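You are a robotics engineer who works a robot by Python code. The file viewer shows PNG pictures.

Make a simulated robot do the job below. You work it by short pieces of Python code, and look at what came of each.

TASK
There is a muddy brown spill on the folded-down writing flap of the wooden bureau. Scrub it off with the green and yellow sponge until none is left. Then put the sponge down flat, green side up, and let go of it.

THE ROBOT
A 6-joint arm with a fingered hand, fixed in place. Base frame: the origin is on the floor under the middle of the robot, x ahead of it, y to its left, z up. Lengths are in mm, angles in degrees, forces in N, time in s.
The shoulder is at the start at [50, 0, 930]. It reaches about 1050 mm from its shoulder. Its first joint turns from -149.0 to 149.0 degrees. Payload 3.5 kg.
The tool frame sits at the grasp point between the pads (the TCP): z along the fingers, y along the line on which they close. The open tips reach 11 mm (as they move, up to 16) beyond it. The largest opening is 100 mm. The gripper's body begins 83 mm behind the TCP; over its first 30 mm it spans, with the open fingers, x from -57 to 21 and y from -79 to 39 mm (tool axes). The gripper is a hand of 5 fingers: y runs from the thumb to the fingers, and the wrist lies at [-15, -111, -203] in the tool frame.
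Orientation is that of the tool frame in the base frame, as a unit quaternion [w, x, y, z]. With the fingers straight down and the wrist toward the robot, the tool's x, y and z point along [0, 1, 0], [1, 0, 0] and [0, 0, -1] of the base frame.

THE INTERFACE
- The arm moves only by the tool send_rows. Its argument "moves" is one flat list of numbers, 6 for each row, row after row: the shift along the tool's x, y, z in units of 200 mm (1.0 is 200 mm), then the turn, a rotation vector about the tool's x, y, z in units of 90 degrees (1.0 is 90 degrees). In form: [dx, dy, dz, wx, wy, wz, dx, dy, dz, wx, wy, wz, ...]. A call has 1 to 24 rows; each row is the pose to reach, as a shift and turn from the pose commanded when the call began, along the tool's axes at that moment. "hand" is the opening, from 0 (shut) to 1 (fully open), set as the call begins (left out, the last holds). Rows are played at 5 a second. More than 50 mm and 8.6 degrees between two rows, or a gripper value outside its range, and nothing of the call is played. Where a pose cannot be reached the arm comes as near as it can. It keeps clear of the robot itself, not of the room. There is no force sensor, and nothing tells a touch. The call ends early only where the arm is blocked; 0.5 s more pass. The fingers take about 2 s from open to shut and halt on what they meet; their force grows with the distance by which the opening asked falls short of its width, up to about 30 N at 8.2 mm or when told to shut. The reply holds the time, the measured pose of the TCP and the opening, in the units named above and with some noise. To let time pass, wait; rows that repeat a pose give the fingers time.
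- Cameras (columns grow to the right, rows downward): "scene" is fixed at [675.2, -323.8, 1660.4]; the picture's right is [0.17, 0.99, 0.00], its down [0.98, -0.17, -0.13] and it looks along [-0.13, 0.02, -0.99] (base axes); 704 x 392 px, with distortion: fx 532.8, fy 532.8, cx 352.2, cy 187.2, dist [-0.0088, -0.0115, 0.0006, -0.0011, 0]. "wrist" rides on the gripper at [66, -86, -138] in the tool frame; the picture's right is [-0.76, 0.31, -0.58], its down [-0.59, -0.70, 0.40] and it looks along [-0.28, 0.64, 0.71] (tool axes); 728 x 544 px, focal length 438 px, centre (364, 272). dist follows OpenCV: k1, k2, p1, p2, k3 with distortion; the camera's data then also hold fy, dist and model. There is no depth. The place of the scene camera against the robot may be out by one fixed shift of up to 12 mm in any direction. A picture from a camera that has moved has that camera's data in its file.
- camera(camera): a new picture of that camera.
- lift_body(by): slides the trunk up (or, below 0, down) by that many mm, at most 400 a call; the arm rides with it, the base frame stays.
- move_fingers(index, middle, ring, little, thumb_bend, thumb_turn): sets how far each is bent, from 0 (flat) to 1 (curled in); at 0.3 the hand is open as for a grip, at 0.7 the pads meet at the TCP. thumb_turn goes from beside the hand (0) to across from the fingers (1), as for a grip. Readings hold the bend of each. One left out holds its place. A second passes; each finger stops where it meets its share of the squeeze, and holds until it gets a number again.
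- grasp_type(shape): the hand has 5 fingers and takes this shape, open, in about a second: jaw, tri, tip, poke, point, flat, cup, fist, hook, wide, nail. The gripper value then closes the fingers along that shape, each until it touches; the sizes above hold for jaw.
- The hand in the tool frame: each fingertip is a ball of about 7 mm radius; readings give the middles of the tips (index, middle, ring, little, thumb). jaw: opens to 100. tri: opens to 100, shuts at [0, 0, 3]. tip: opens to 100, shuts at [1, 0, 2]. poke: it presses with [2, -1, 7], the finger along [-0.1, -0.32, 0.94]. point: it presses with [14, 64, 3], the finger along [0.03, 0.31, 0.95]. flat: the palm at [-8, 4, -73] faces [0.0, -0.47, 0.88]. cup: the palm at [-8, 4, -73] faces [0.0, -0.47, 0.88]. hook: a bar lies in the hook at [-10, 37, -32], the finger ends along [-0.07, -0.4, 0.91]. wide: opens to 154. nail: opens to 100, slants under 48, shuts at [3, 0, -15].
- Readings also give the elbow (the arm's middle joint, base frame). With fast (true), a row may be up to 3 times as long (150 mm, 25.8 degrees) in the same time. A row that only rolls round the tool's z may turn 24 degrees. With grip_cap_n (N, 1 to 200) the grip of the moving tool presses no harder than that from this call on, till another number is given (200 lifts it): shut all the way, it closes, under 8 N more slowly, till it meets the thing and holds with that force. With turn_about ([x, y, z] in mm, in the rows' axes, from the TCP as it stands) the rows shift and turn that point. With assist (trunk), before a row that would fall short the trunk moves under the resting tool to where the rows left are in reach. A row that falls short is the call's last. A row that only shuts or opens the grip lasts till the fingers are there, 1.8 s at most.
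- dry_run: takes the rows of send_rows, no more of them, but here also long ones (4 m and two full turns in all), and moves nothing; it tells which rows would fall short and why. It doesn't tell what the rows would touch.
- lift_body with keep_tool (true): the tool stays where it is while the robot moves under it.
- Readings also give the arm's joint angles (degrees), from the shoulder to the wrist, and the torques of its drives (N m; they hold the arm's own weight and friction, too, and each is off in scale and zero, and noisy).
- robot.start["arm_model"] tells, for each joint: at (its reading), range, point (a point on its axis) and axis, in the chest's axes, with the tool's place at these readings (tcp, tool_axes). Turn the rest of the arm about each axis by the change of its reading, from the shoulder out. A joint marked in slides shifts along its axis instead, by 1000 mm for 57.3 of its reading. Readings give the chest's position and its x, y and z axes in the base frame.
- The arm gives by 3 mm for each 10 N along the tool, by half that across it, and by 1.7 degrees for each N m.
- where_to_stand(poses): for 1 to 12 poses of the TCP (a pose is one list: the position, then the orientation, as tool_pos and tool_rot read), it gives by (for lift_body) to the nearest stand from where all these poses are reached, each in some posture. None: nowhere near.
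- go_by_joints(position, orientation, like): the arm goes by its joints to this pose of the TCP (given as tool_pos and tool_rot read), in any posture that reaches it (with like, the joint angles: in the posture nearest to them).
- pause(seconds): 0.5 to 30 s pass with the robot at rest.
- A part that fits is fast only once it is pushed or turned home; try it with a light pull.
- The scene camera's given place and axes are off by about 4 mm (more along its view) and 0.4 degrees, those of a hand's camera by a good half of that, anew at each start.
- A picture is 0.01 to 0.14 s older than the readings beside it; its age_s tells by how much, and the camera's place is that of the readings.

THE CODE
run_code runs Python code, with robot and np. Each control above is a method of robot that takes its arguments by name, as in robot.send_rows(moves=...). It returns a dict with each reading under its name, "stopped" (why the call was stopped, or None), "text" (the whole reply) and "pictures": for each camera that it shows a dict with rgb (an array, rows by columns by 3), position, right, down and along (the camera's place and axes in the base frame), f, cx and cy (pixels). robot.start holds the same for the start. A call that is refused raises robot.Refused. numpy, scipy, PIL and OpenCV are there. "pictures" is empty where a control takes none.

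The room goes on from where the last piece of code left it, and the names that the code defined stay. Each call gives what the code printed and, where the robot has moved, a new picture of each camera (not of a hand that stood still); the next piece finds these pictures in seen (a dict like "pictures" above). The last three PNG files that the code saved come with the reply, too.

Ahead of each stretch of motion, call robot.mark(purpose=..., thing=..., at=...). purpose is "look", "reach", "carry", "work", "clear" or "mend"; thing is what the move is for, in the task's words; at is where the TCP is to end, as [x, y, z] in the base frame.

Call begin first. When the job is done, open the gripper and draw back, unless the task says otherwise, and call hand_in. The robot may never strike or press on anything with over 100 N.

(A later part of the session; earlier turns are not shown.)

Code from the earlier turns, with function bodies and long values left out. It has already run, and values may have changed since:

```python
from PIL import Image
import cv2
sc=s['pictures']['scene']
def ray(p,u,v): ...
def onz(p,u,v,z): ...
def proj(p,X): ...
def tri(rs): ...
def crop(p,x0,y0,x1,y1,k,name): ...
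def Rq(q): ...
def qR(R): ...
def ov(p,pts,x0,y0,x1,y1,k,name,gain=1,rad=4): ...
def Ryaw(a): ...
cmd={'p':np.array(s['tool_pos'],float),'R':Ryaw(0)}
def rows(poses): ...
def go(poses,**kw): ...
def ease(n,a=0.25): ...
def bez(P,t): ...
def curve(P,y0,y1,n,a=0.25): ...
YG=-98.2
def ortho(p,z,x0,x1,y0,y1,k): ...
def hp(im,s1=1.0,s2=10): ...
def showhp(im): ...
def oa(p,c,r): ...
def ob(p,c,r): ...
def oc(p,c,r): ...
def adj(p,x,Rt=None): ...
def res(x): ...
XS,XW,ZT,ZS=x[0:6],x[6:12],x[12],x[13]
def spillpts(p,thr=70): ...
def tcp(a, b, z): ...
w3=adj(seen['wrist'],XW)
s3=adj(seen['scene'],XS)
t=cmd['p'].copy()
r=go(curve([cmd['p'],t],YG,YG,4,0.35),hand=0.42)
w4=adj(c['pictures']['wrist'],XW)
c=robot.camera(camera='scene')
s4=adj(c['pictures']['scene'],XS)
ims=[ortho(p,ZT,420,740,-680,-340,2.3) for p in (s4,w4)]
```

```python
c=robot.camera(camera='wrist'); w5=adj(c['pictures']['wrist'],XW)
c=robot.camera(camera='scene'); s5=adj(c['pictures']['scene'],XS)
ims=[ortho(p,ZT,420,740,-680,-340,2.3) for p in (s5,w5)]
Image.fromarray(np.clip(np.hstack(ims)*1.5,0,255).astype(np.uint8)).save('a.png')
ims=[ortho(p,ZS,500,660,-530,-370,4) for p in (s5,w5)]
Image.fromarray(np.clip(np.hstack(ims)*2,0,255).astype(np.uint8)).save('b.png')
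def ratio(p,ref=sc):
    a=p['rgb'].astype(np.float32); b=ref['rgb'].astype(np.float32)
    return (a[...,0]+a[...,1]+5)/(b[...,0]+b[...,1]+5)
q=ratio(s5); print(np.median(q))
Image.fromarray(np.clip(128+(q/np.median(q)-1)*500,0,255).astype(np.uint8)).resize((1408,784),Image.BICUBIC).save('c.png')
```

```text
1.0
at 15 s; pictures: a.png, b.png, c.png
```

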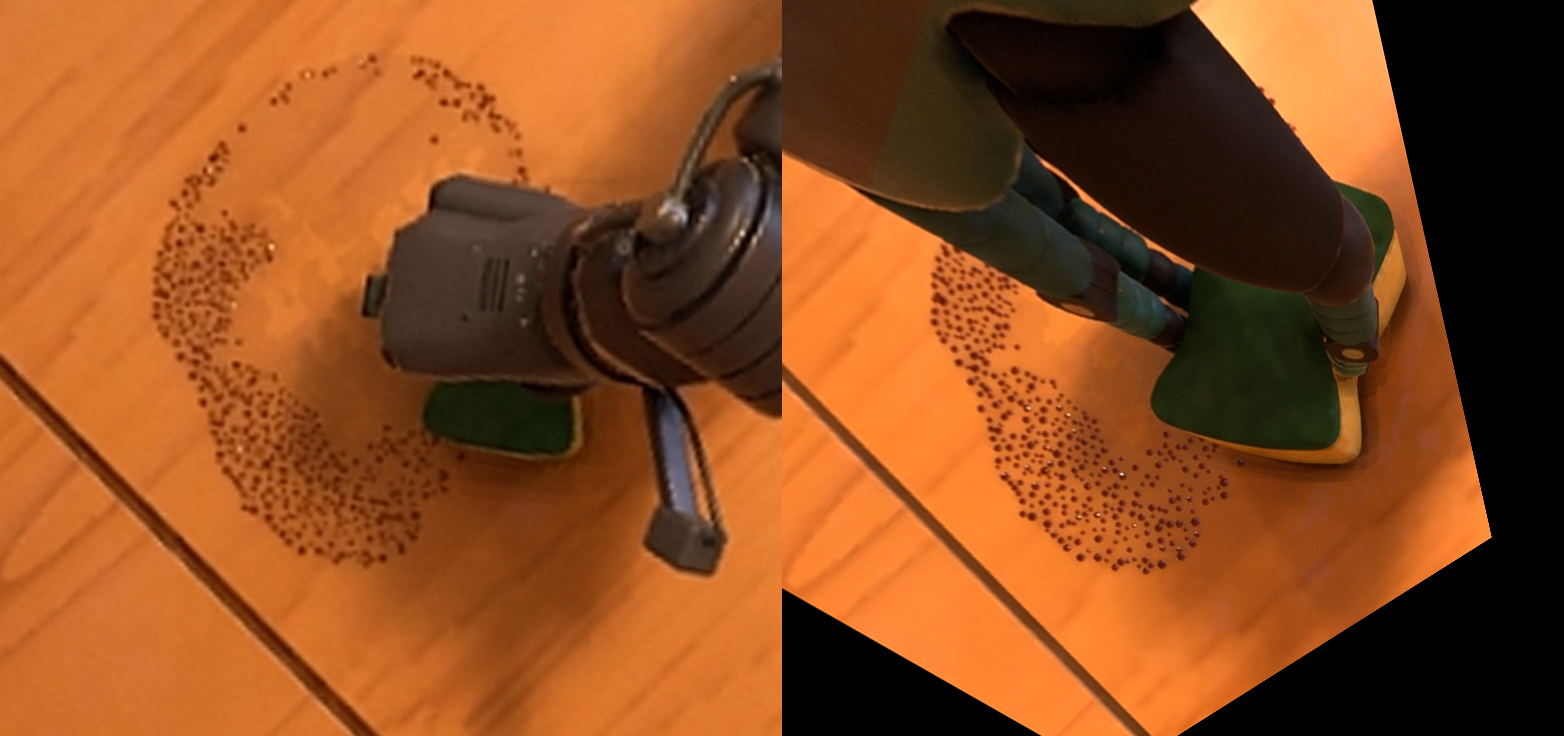

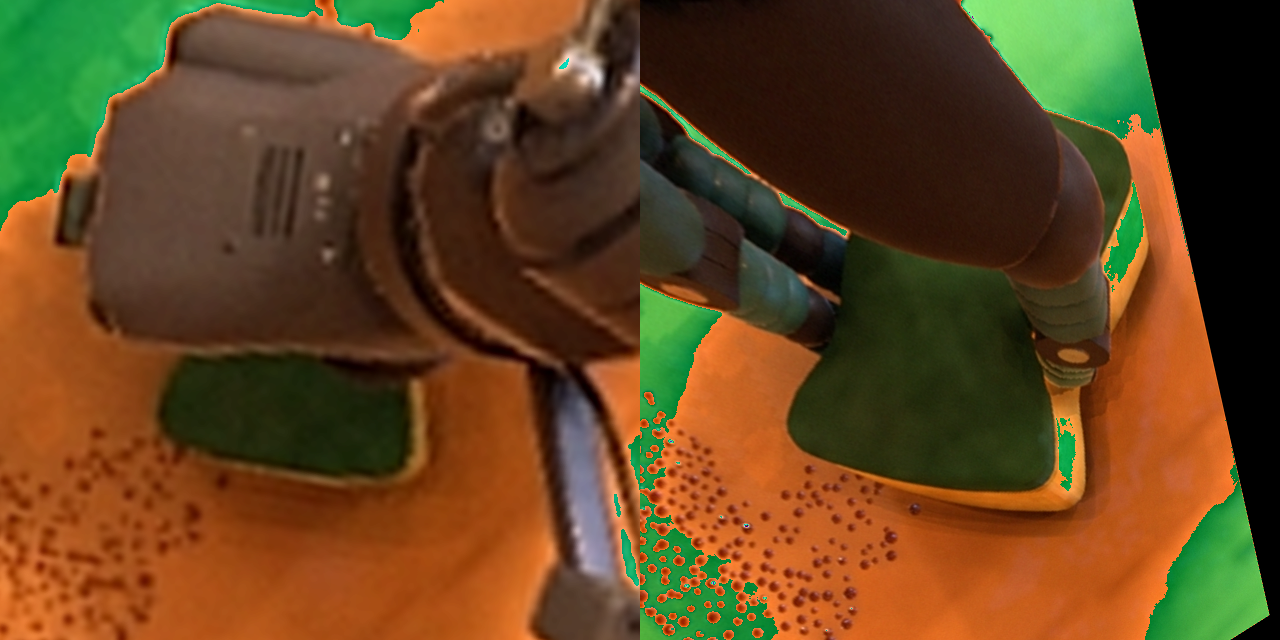

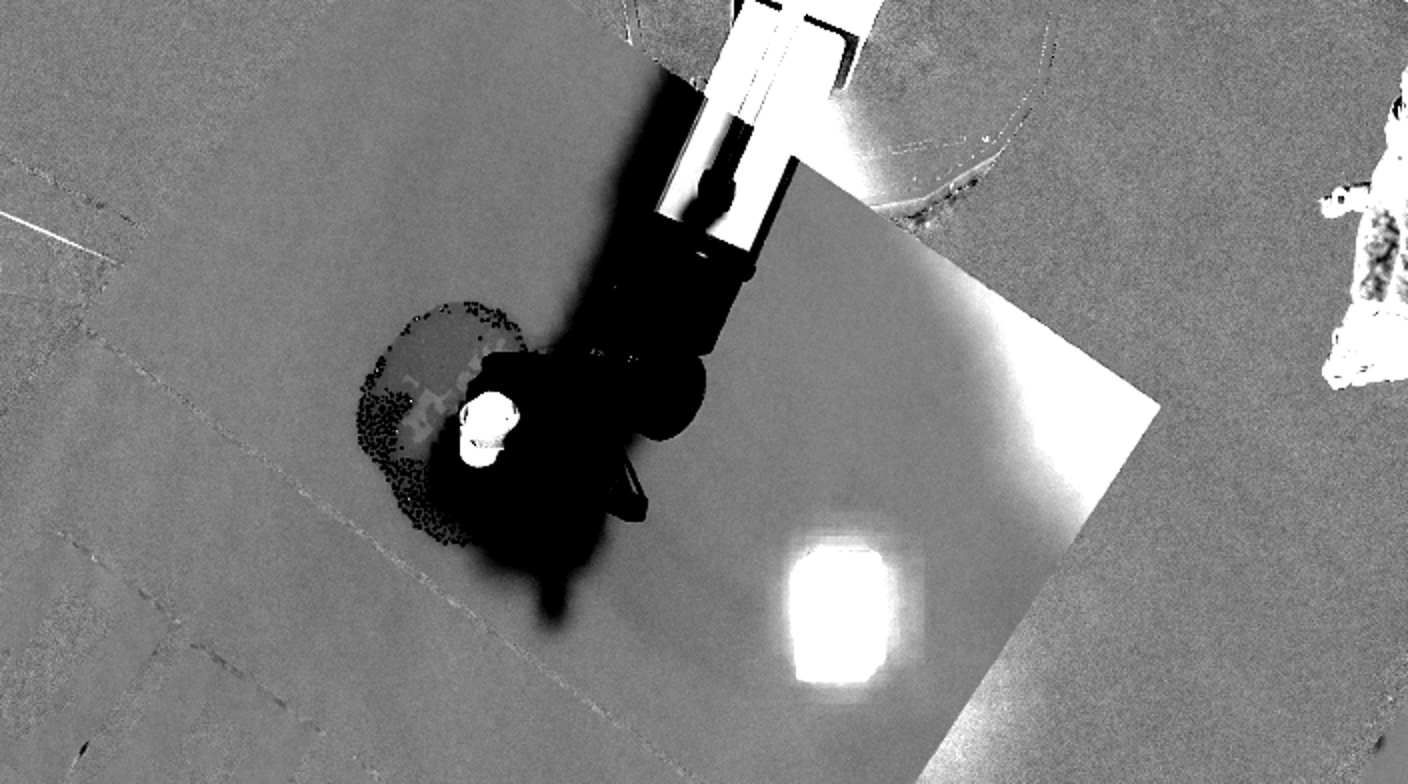

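```python
from scipy.interpolate import CubicSpline
off=np.array([-10.,0,0])
def path(pts,step=20,a=0.12,n=None):
    # pts: sponge middle x,y and TCP z; starts from the commanded pose
    Q=np.array([cmd['p']]+[np.array(p,float)-cmd['R']@off for p in pts])
    u=np.r_[0,np.cumsum(np.linalg.norm(np.diff(Q,axis=0),axis=1))]
    us=np.linspace(0,u[-1],1500); C=CubicSpline(u,Q,bc_type='natural')(us); C[:,2]=np.interp(us,u,Q[:,2])
    L=np.r_[0,np.cumsum(np.linalg.norm(np.diff(C,axis=0),axis=1))]
    n=n or int(np.ceil(L[-1]/step/(1-a)))
    return [(np.array([np.interp(e*L[-1],L,C[:,i]) for i in range(3)]),cmd['R']) for e in ease(n,a)]
def show(name='a.png',box=(400,740,-680,-340),k=2.3):
    global sN,wN
    sN=adj(robot.camera(camera='scene')['pictures']['scene'],XS); wN=adj(robot.camera(camera='wrist')['pictures']['wrist'],XW)
    ims=[ortho(p,ZT,*box,k) for p in (sN,wN)]
    Image.fromarray(np.clip(np.hstack(ims)*1.5,0,255).astype(np.uint8)).save(name)
ZP=714.5
P=path([(590,-457,ZP),(622,-480,ZP),(632,-517,ZP),(606,-553,ZP),(576,-584,ZP),(540,-600,ZP)],step=18,a=0.15)
print(len(P)); d=robot.dry_run(moves=rows(P)); print(d['text'])
if 'every row' in d['text']:
    robot.mark(purpose='work',thing='muddy brown spill',at=[float(v) for v in P[-1][0]])
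    r=go(P); print(r['fingertips'],r['bend']); show()
```

```text
16
every row is in reach
fingertips at the last pose, as now bent (base frame): [[553.0, -632.0, 710.0], [536.0, -628.0, 710.0], [520.0, -622.0, 713.0], [506.0, -619.0, 726.0], [557.0, -575.0, 710.0]]
stopped None t 19.1 pos [550.2, -604.1, 715.0] cmd [ 549.9  -601.43  714.5 ] rot err [-0.01 -0.11  0.29] open 34.0
  q [44.4, 89.0, 0.0, 12.7, -31.4, -68.1, 60.0] tau [2.37, 20.12, -0.29, -0.88, -0.96, -0.14, -0.04] chest [-0.3, 0.1, 930.9]
[[6.3, 27.2, 3.6], [-10.6, 26.2, 2.9], [-28.1, 22.2, 0.5], [-42.2, 21.6, -11.6], [3.1, -31.2, 3.6]] [0.53, 0.55, 0.58, 0.61, 0.55, 0.99]
at 20 s; pictures: scene, wrist, a.png
```

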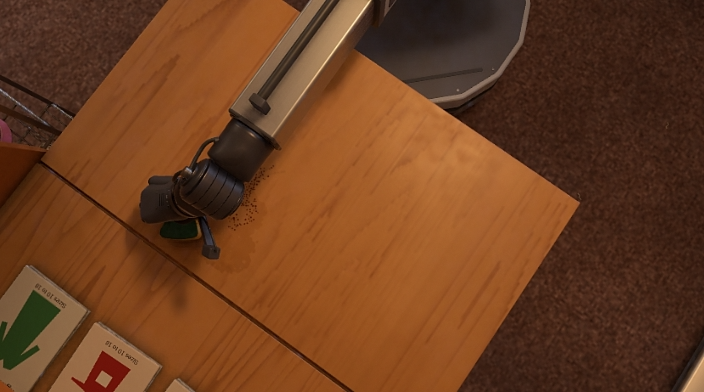

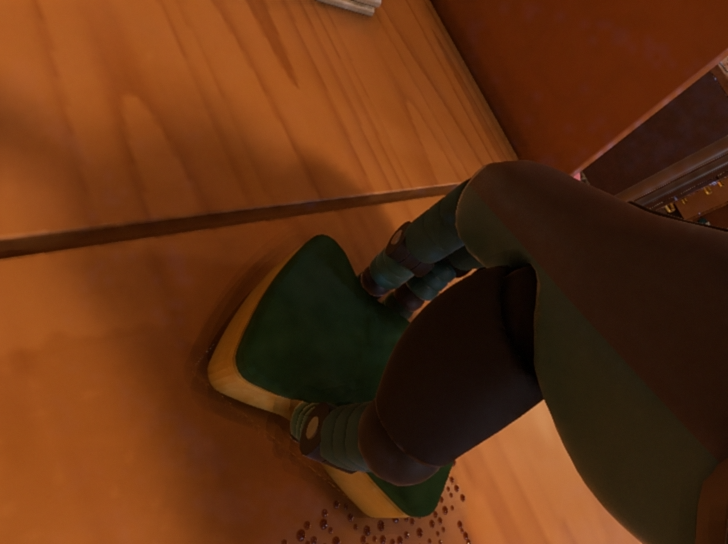

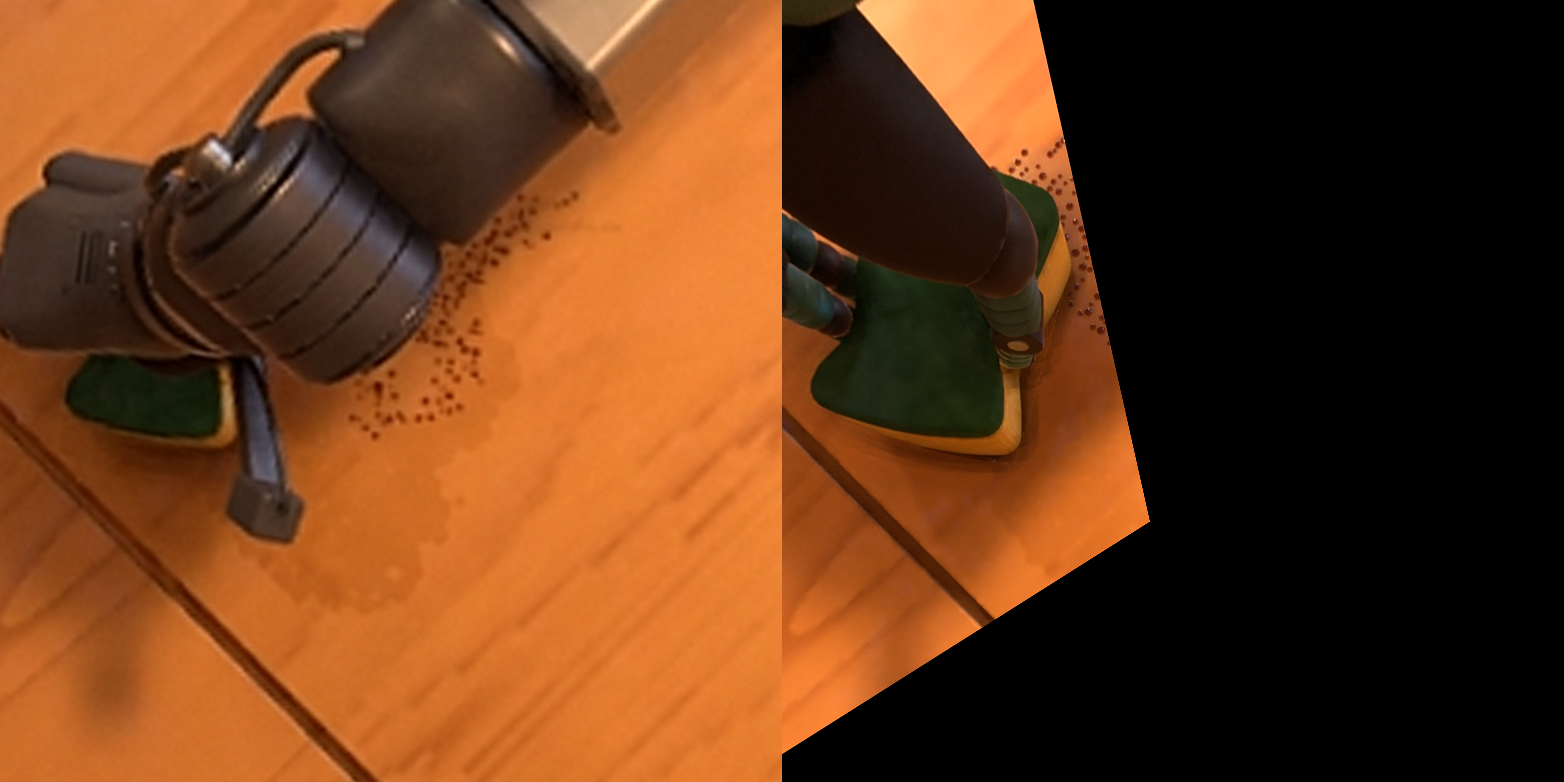

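```python
P=path([(500,-596,ZP),(478,-560,ZP),(474,-500,ZP),(486,-450,ZP),(515,-432,ZP),(540,-455,ZP),(540,-510,ZP),(538,-560,ZP),(556,-582,ZP),(582,-555,ZP),(590,-500,ZP),(590,-450,ZP),(598,-405,ZP)],step=20,a=0.06)
print(len(P))
def play(P,purpose,thing,**kw):
    k=int(np.ceil(len(P)/24)); chunks=[P[i*len(P)//k:(i+1)*len(P)//k] for i in range(k)]
    robot.mark(purpose=purpose,thing=thing,at=[float(v) for v in P[-1][0]])
    for ch in chunks:
        r=go(ch,**kw)
        if r['stopped']: break
    return r
P=path([(500,-596,ZP),(478,-560,ZP),(474,-500,ZP),(486,-450,ZP),(515,-432,ZP),(540,-455,ZP),(540,-510,ZP),(538,-560,ZP),(556,-582,ZP),(582,-555,ZP),(590,-500,ZP),(590,-450,ZP),(598,-405,ZP)],n=24,a=0.06)
print(max(np.linalg.norm(a[0]-b[0]) for a,b in zip(P,P[1:])))
d=robot.dry_run(moves=rows(P)); print(d['text'])
if 'every row' in d['text']:
    r=play(P,'work','muddy brown spill'); print(r['fingertips'],r['bend']); show()
    def showratio(name='b.png'):
        q=ratio(sN); Image.fromarray(np.clip(128+(cv2.GaussianBlur(q,(0,0),0.7)-1)*600,0,255).astype(np.uint8)[110:310,130:380]).resize((1250,1000),Image.BICUBIC).save(name)
    showratio()
```

```text
32
26.60658141962506
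every row is in reach
fingertips at the last pose, as now bent (base frame): [[611.0, -436.0, 710.0], [594.0, -433.0, 710.0], [578.0, -426.0, 713.0], [564.0, -424.0, 726.0], [616.0, -378.0, 710.0]]
stopped None t 25.0 pos [610.1, -407.3, 716.1] cmd [ 607.9  -406.43  714.5 ] rot err [-0.23  0.02  0.29] open 33.1
  q [27.8, 88.9, 0.0, 8.8, -35.7, -77.3, 74.6] tau [-1.73, 18.17, -0.15, -0.01, 0.17, 0.09, 0.02] chest [-0.3, 0.2, 930.9]
[[5.6, 27.8, 3.6], [-10.6, 26.2, 2.9], [-27.6, 23.2, 1.6], [-42.2, 21.6, -11.6], [0.9, -29.5, 4.2]] [0.52, 0.54, 0.57, 0.61, 0.56, 1.0]
at 25 s; pictures: scene, wrist, a.png, b.png
```

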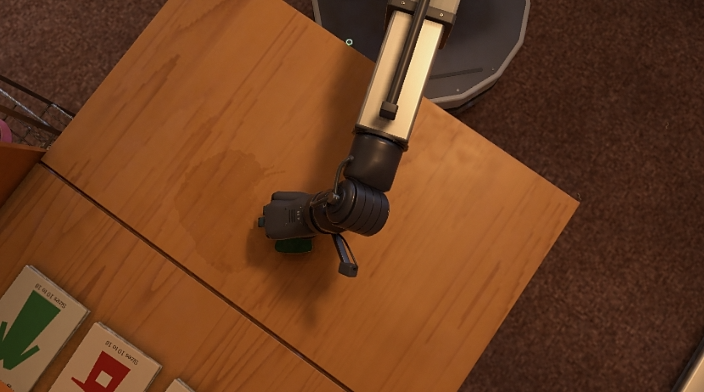

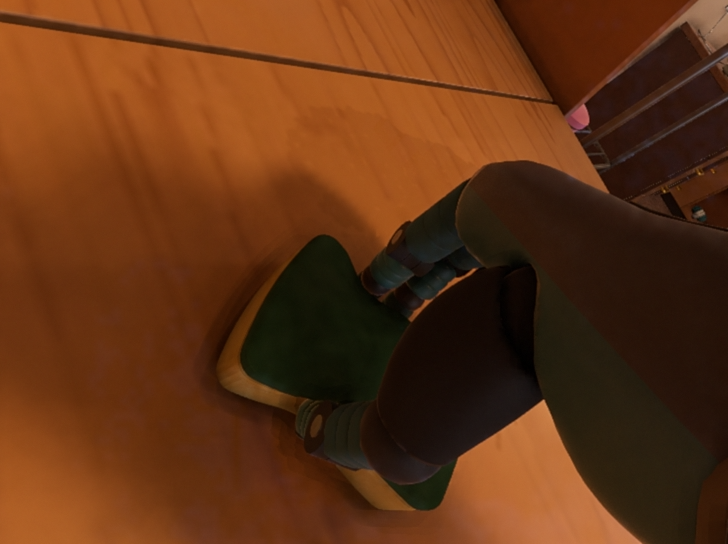

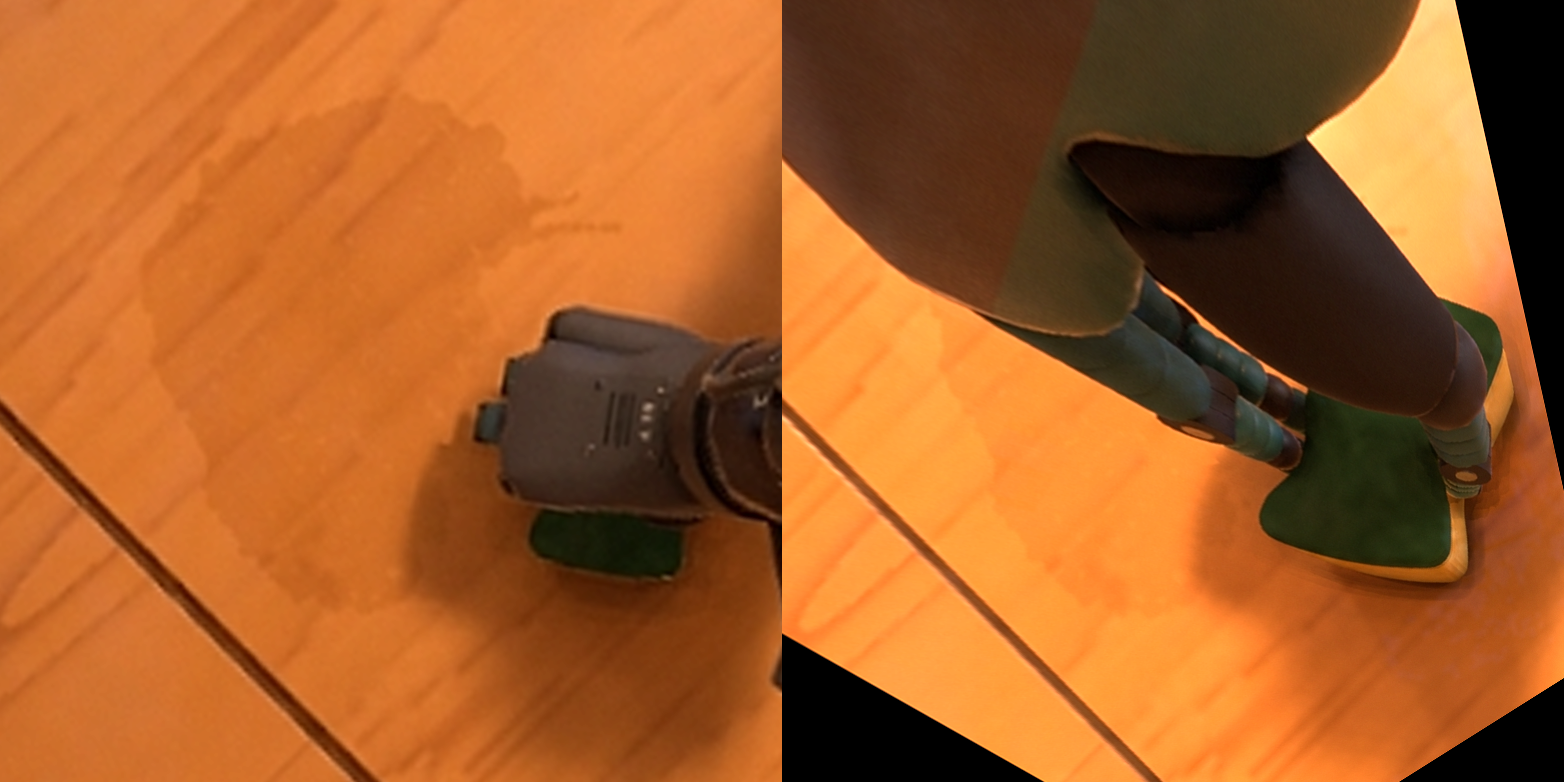

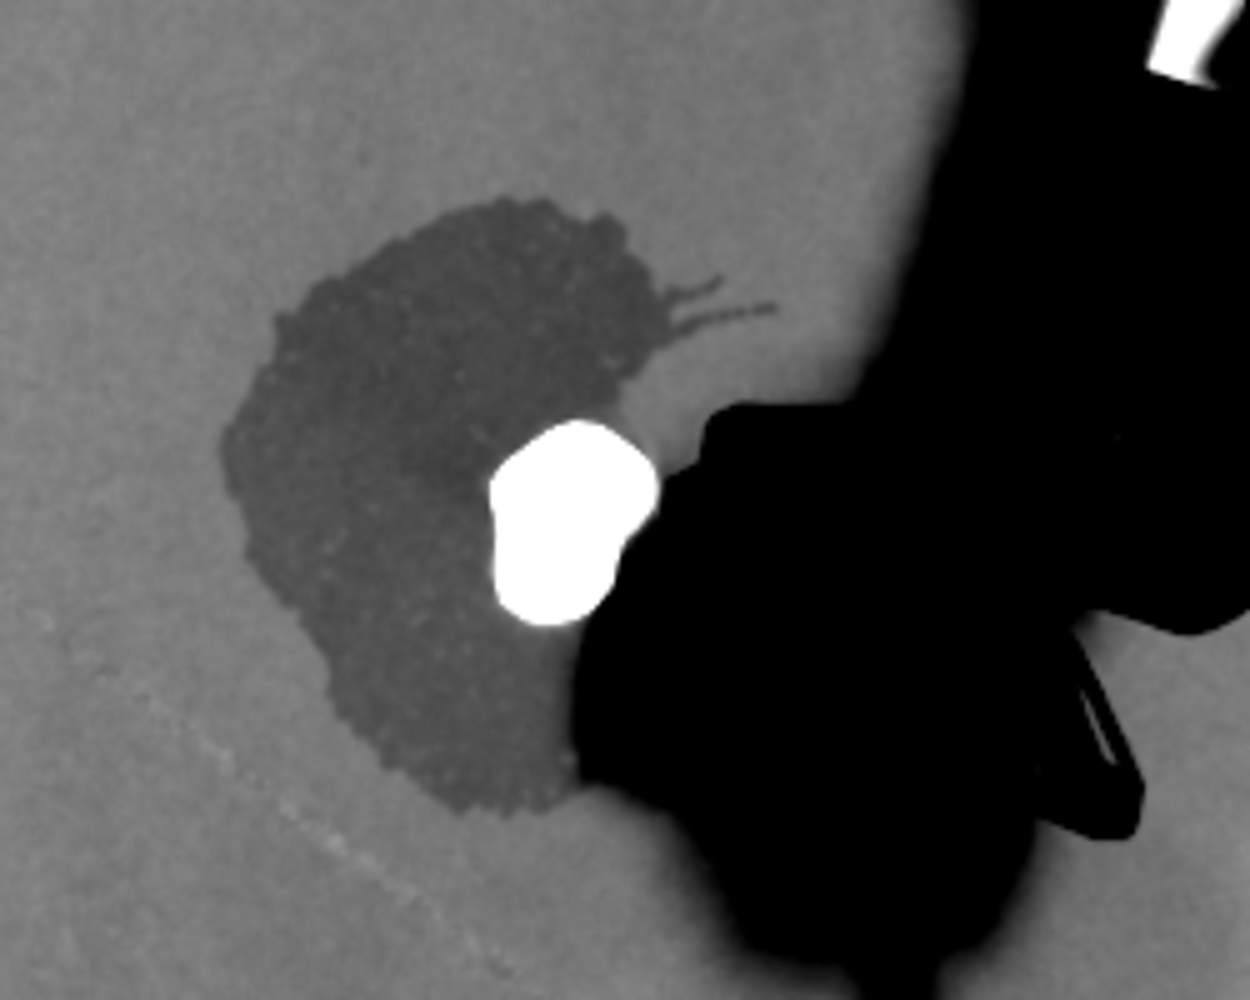

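```python
s6=sN; w6=wN
np.set_printoptions(precision=3,suppress=True)
def chan(p,boxes):
    out=[]
    for (x0,y0,x1,y1) in boxes:
        out.append(p['rgb'][y0:y1,x0:x1].reshape(-1,3).mean(0)/sc['rgb'][y0:y1,x0:x1].reshape(-1,3).mean(0))
    return np.array(out)
boxes=[(205,165,225,180),(185,190,200,215),(205,235,225,255),(228,156,250,170),(160,150,180,170),(160,205,175,220),(200,125,230,140)]
print(chan(s5,boxes)); print(chan(s6,boxes)); print('spill rgb',sc['rgb'][208:220,238:250].reshape(-1,3).mean(0),'wood',sc['rgb'][165:180,205:225].reshape(-1,3).mean(0))
ov(w6,[],230,70,500,260,5,'a.png',1.5)
ov(s6,[],160,130,320,290,7,'b.png',1.5)
```

```text
[[0.914 0.915 0.93 ]
 [0.788 0.743 0.726]
 [0.65  0.583 0.542]
 [0.887 0.871 0.885]
 [0.985 0.986 0.993]
 [0.986 0.986 0.986]
 [0.979 0.981 0.984]]
[[0.918 0.882 0.798]
 [0.93  0.896 0.818]
 [0.934 0.899 0.817]
 [0.917 0.878 0.8  ]
 [0.995 0.995 0.999]
 [0.994 0.994 0.996]
 [0.986 0.99  0.995]]
spill rgb [41.833  7.062  2.639] wood [153.88   84.303  36.29 ]
at 25 s; pictures: a.png, b.png
```

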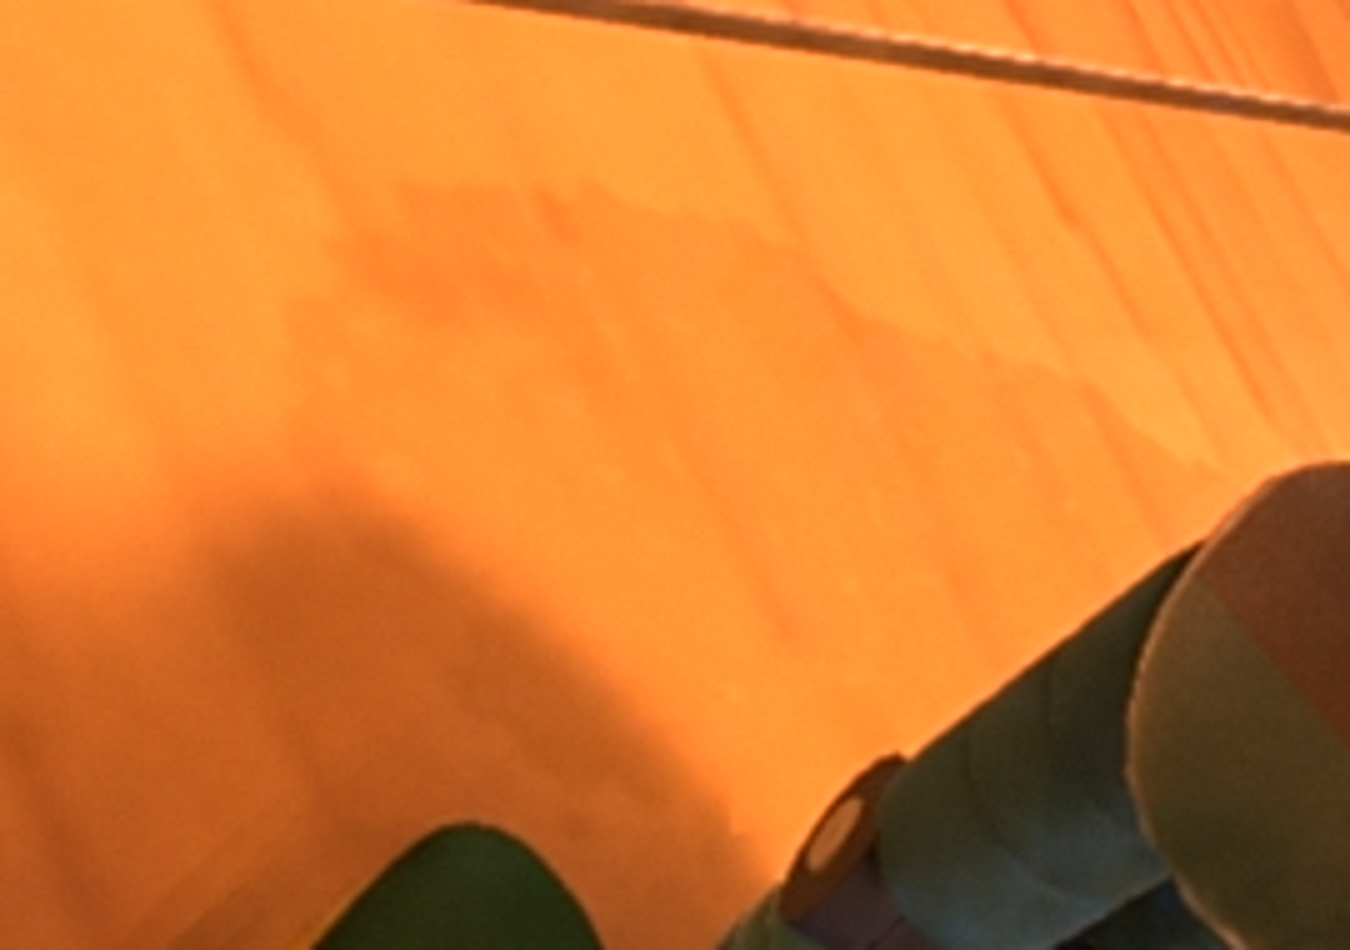

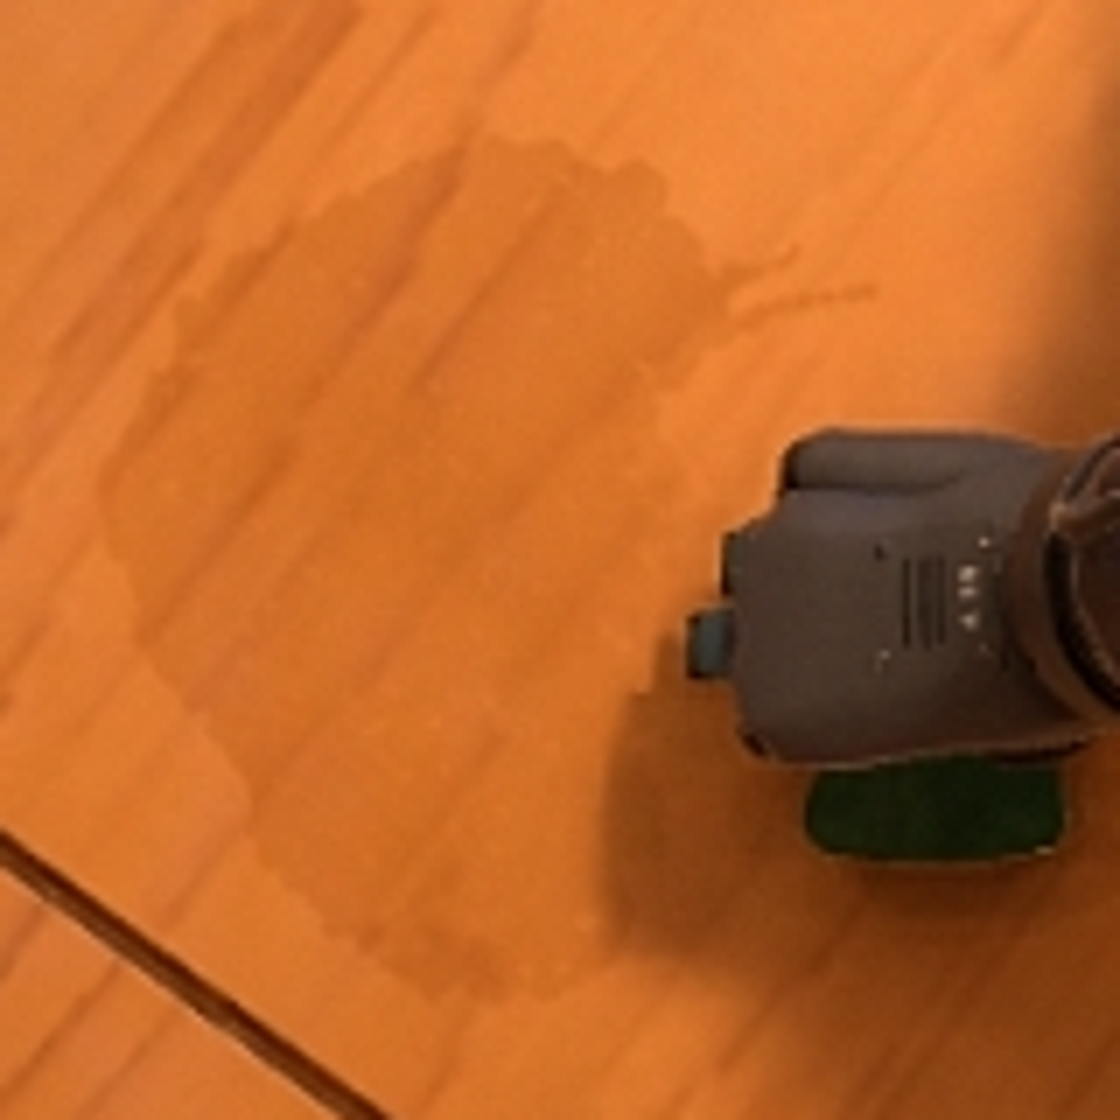

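```python
r=robot.pause(seconds=8); print(r['time'],r['tool_pos'],r['joint torques'])
show(); showratio(); s7=sN
print(chan(s7,boxes))
```

```text
33.0 [608.9, -407.7, 717.5] [-1.88, 18.58, -0.38, -0.15, -0.01, 0.15, 0.07]
[[0.94  0.919 0.87 ]
 [0.951 0.93  0.884]
 [0.954 0.934 0.89 ]
 [0.938 0.914 0.868]
 [0.993 0.995 0.996]
 [0.988 0.987 0.987]
 [0.983 0.984 0.99 ]]
at 33 s; pictures: scene, wrist, a.png, b.png
```

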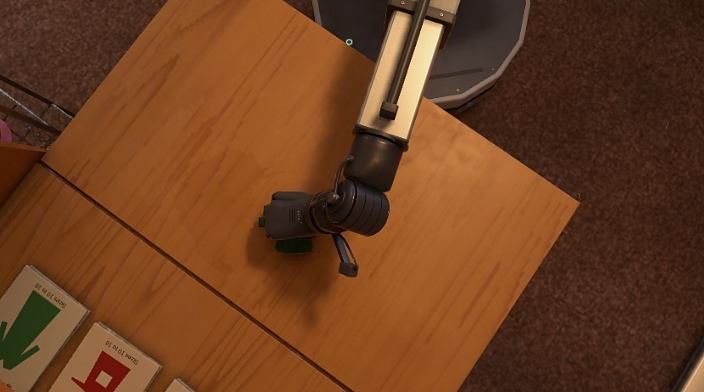

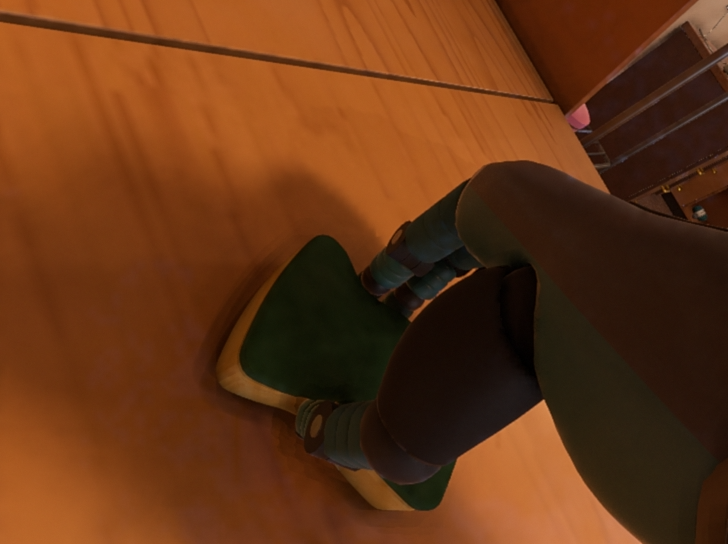

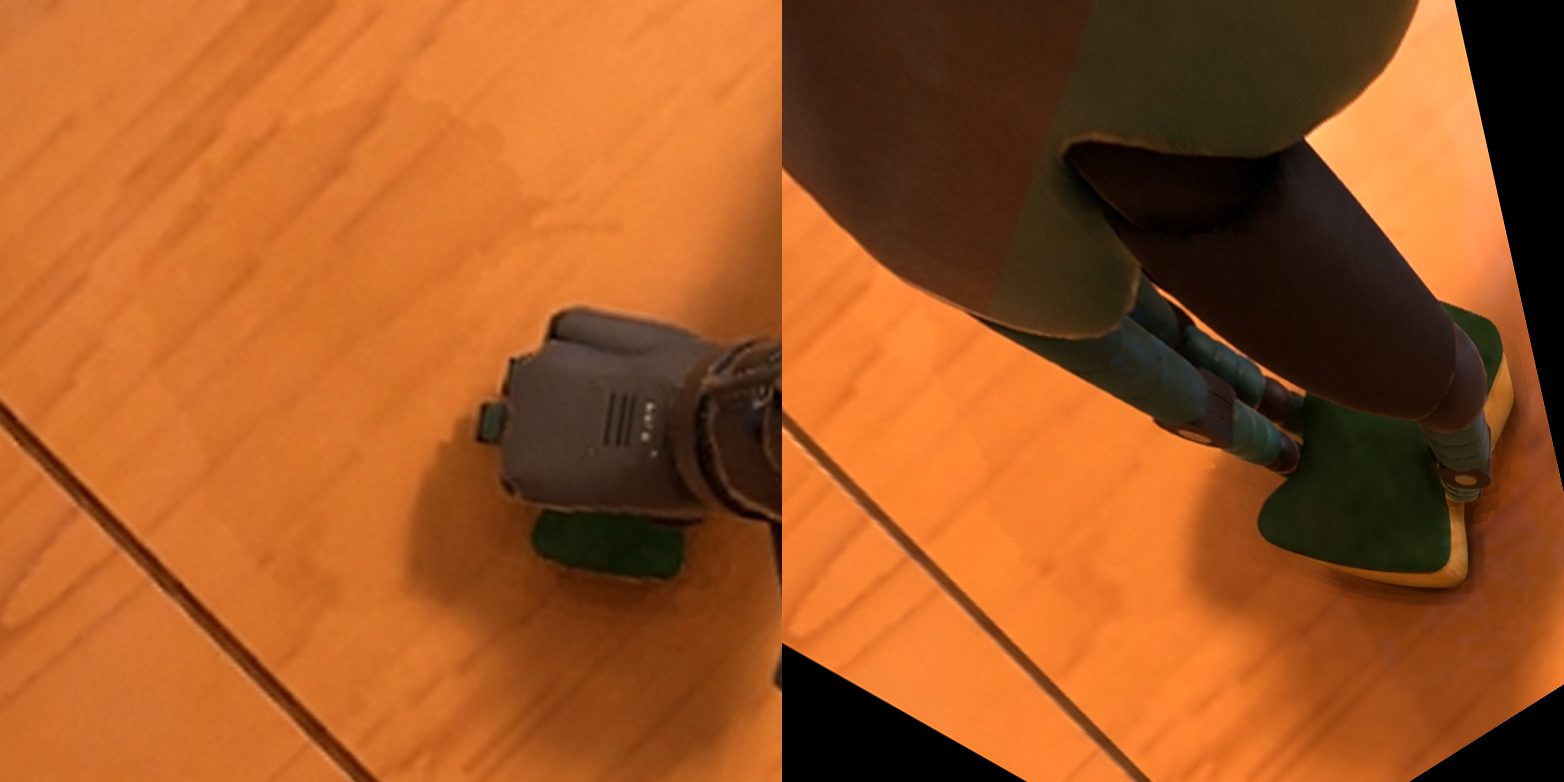

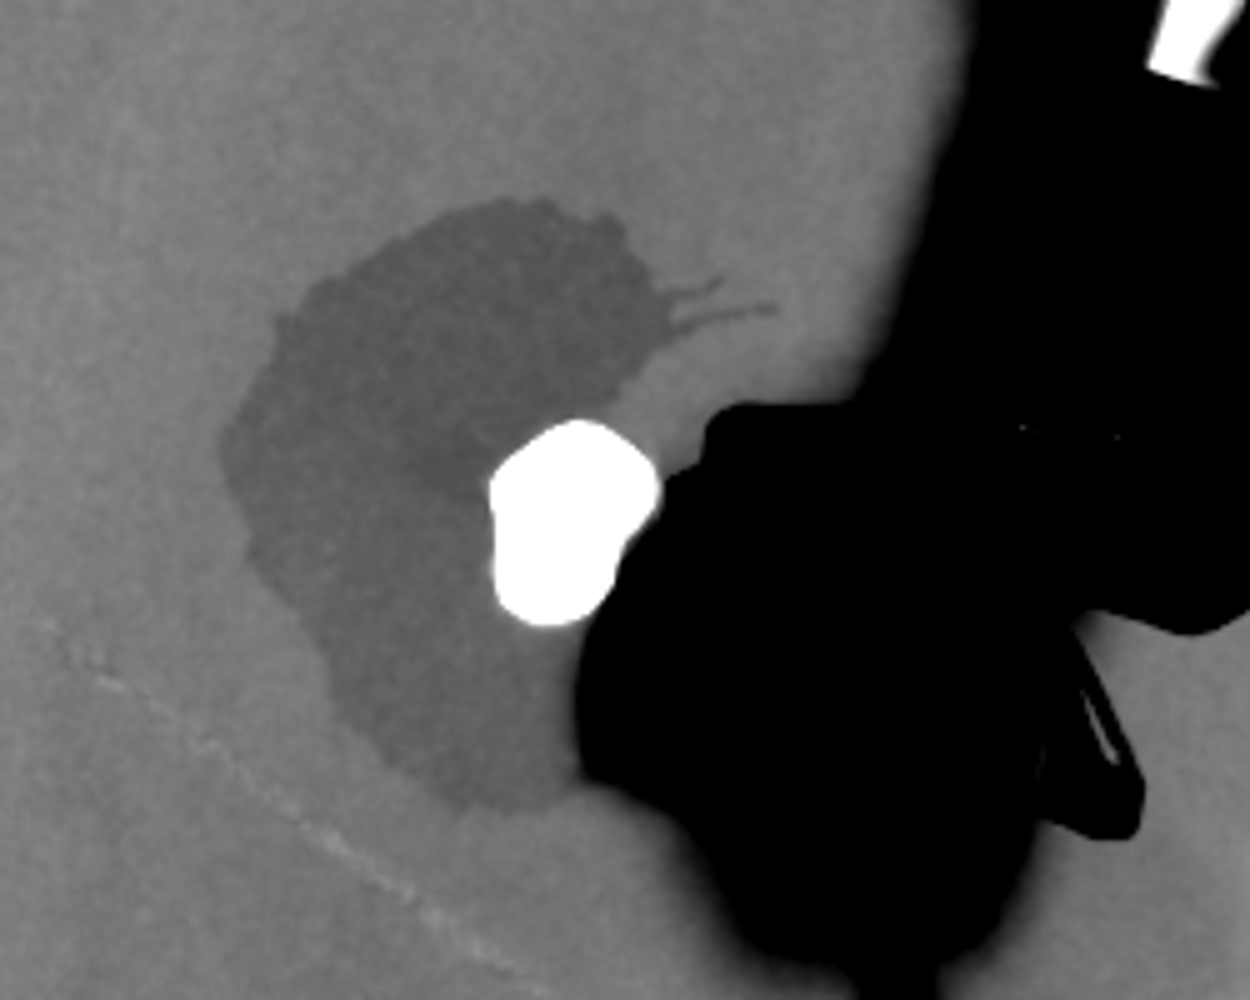

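```python
t=np.array([784.5,-210,719.5]); p0=cmd['p'].copy()
P=curve([p0,p0+[0,0,55],t+[0,0,55],t],YG,YG,13,0.35)
d=robot.dry_run(moves=rows(P)); print(d['text'])
if 'every row' in d['text']:
    r=play(P,'carry','green and yellow sponge'); print(r['fingertips'])
    show(); s8=sN; w8=wN
    q=ratio(sN); Image.fromarray(np.clip(128+(cv2.GaussianBlur(q,(0,0),0.6)-1)*700,0,255).astype(np.uint8)).resize((1760,980),Image.BICUBIC).save('b.png')
    ov(sN,[],140,110,380,320,5,'a.png',1.5)
    ov(wN,[],170,200,490,544,3,'c.png',2.0)
```

```text
every row is in reach
fingertips at the last pose, as now bent (base frame): [[787.0, -241.0, 715.0], [771.0, -236.0, 715.0], [754.0, -231.0, 718.0], [741.0, -228.0, 731.0], [790.0, -183.0, 715.0]]
stopped None t 36.0 pos [785.8, -210.7, 719.2] cmd [ 784.5 -210.   719.5] rot err [-0.114  0.008  0.29 ] open 32.7
  q [7.6, 89.4, 0.0, 15.1, -37.1, -89.8, 90.5] tau [-0.64, 23.99, -0.19, -0.07, -0.69, -0.02, 0.06] chest [0.2, 0.6, 930.9]
[[5.6, 27.8, 3.6], [-10.6, 26.2, 2.9], [-27.6, 23.2, 1.6], [-42.2, 21.6, -11.6], [1.9, -30.4, 4.2]]
at 36 s; pictures: scene, wrist, b.png, a.png, c.png
```

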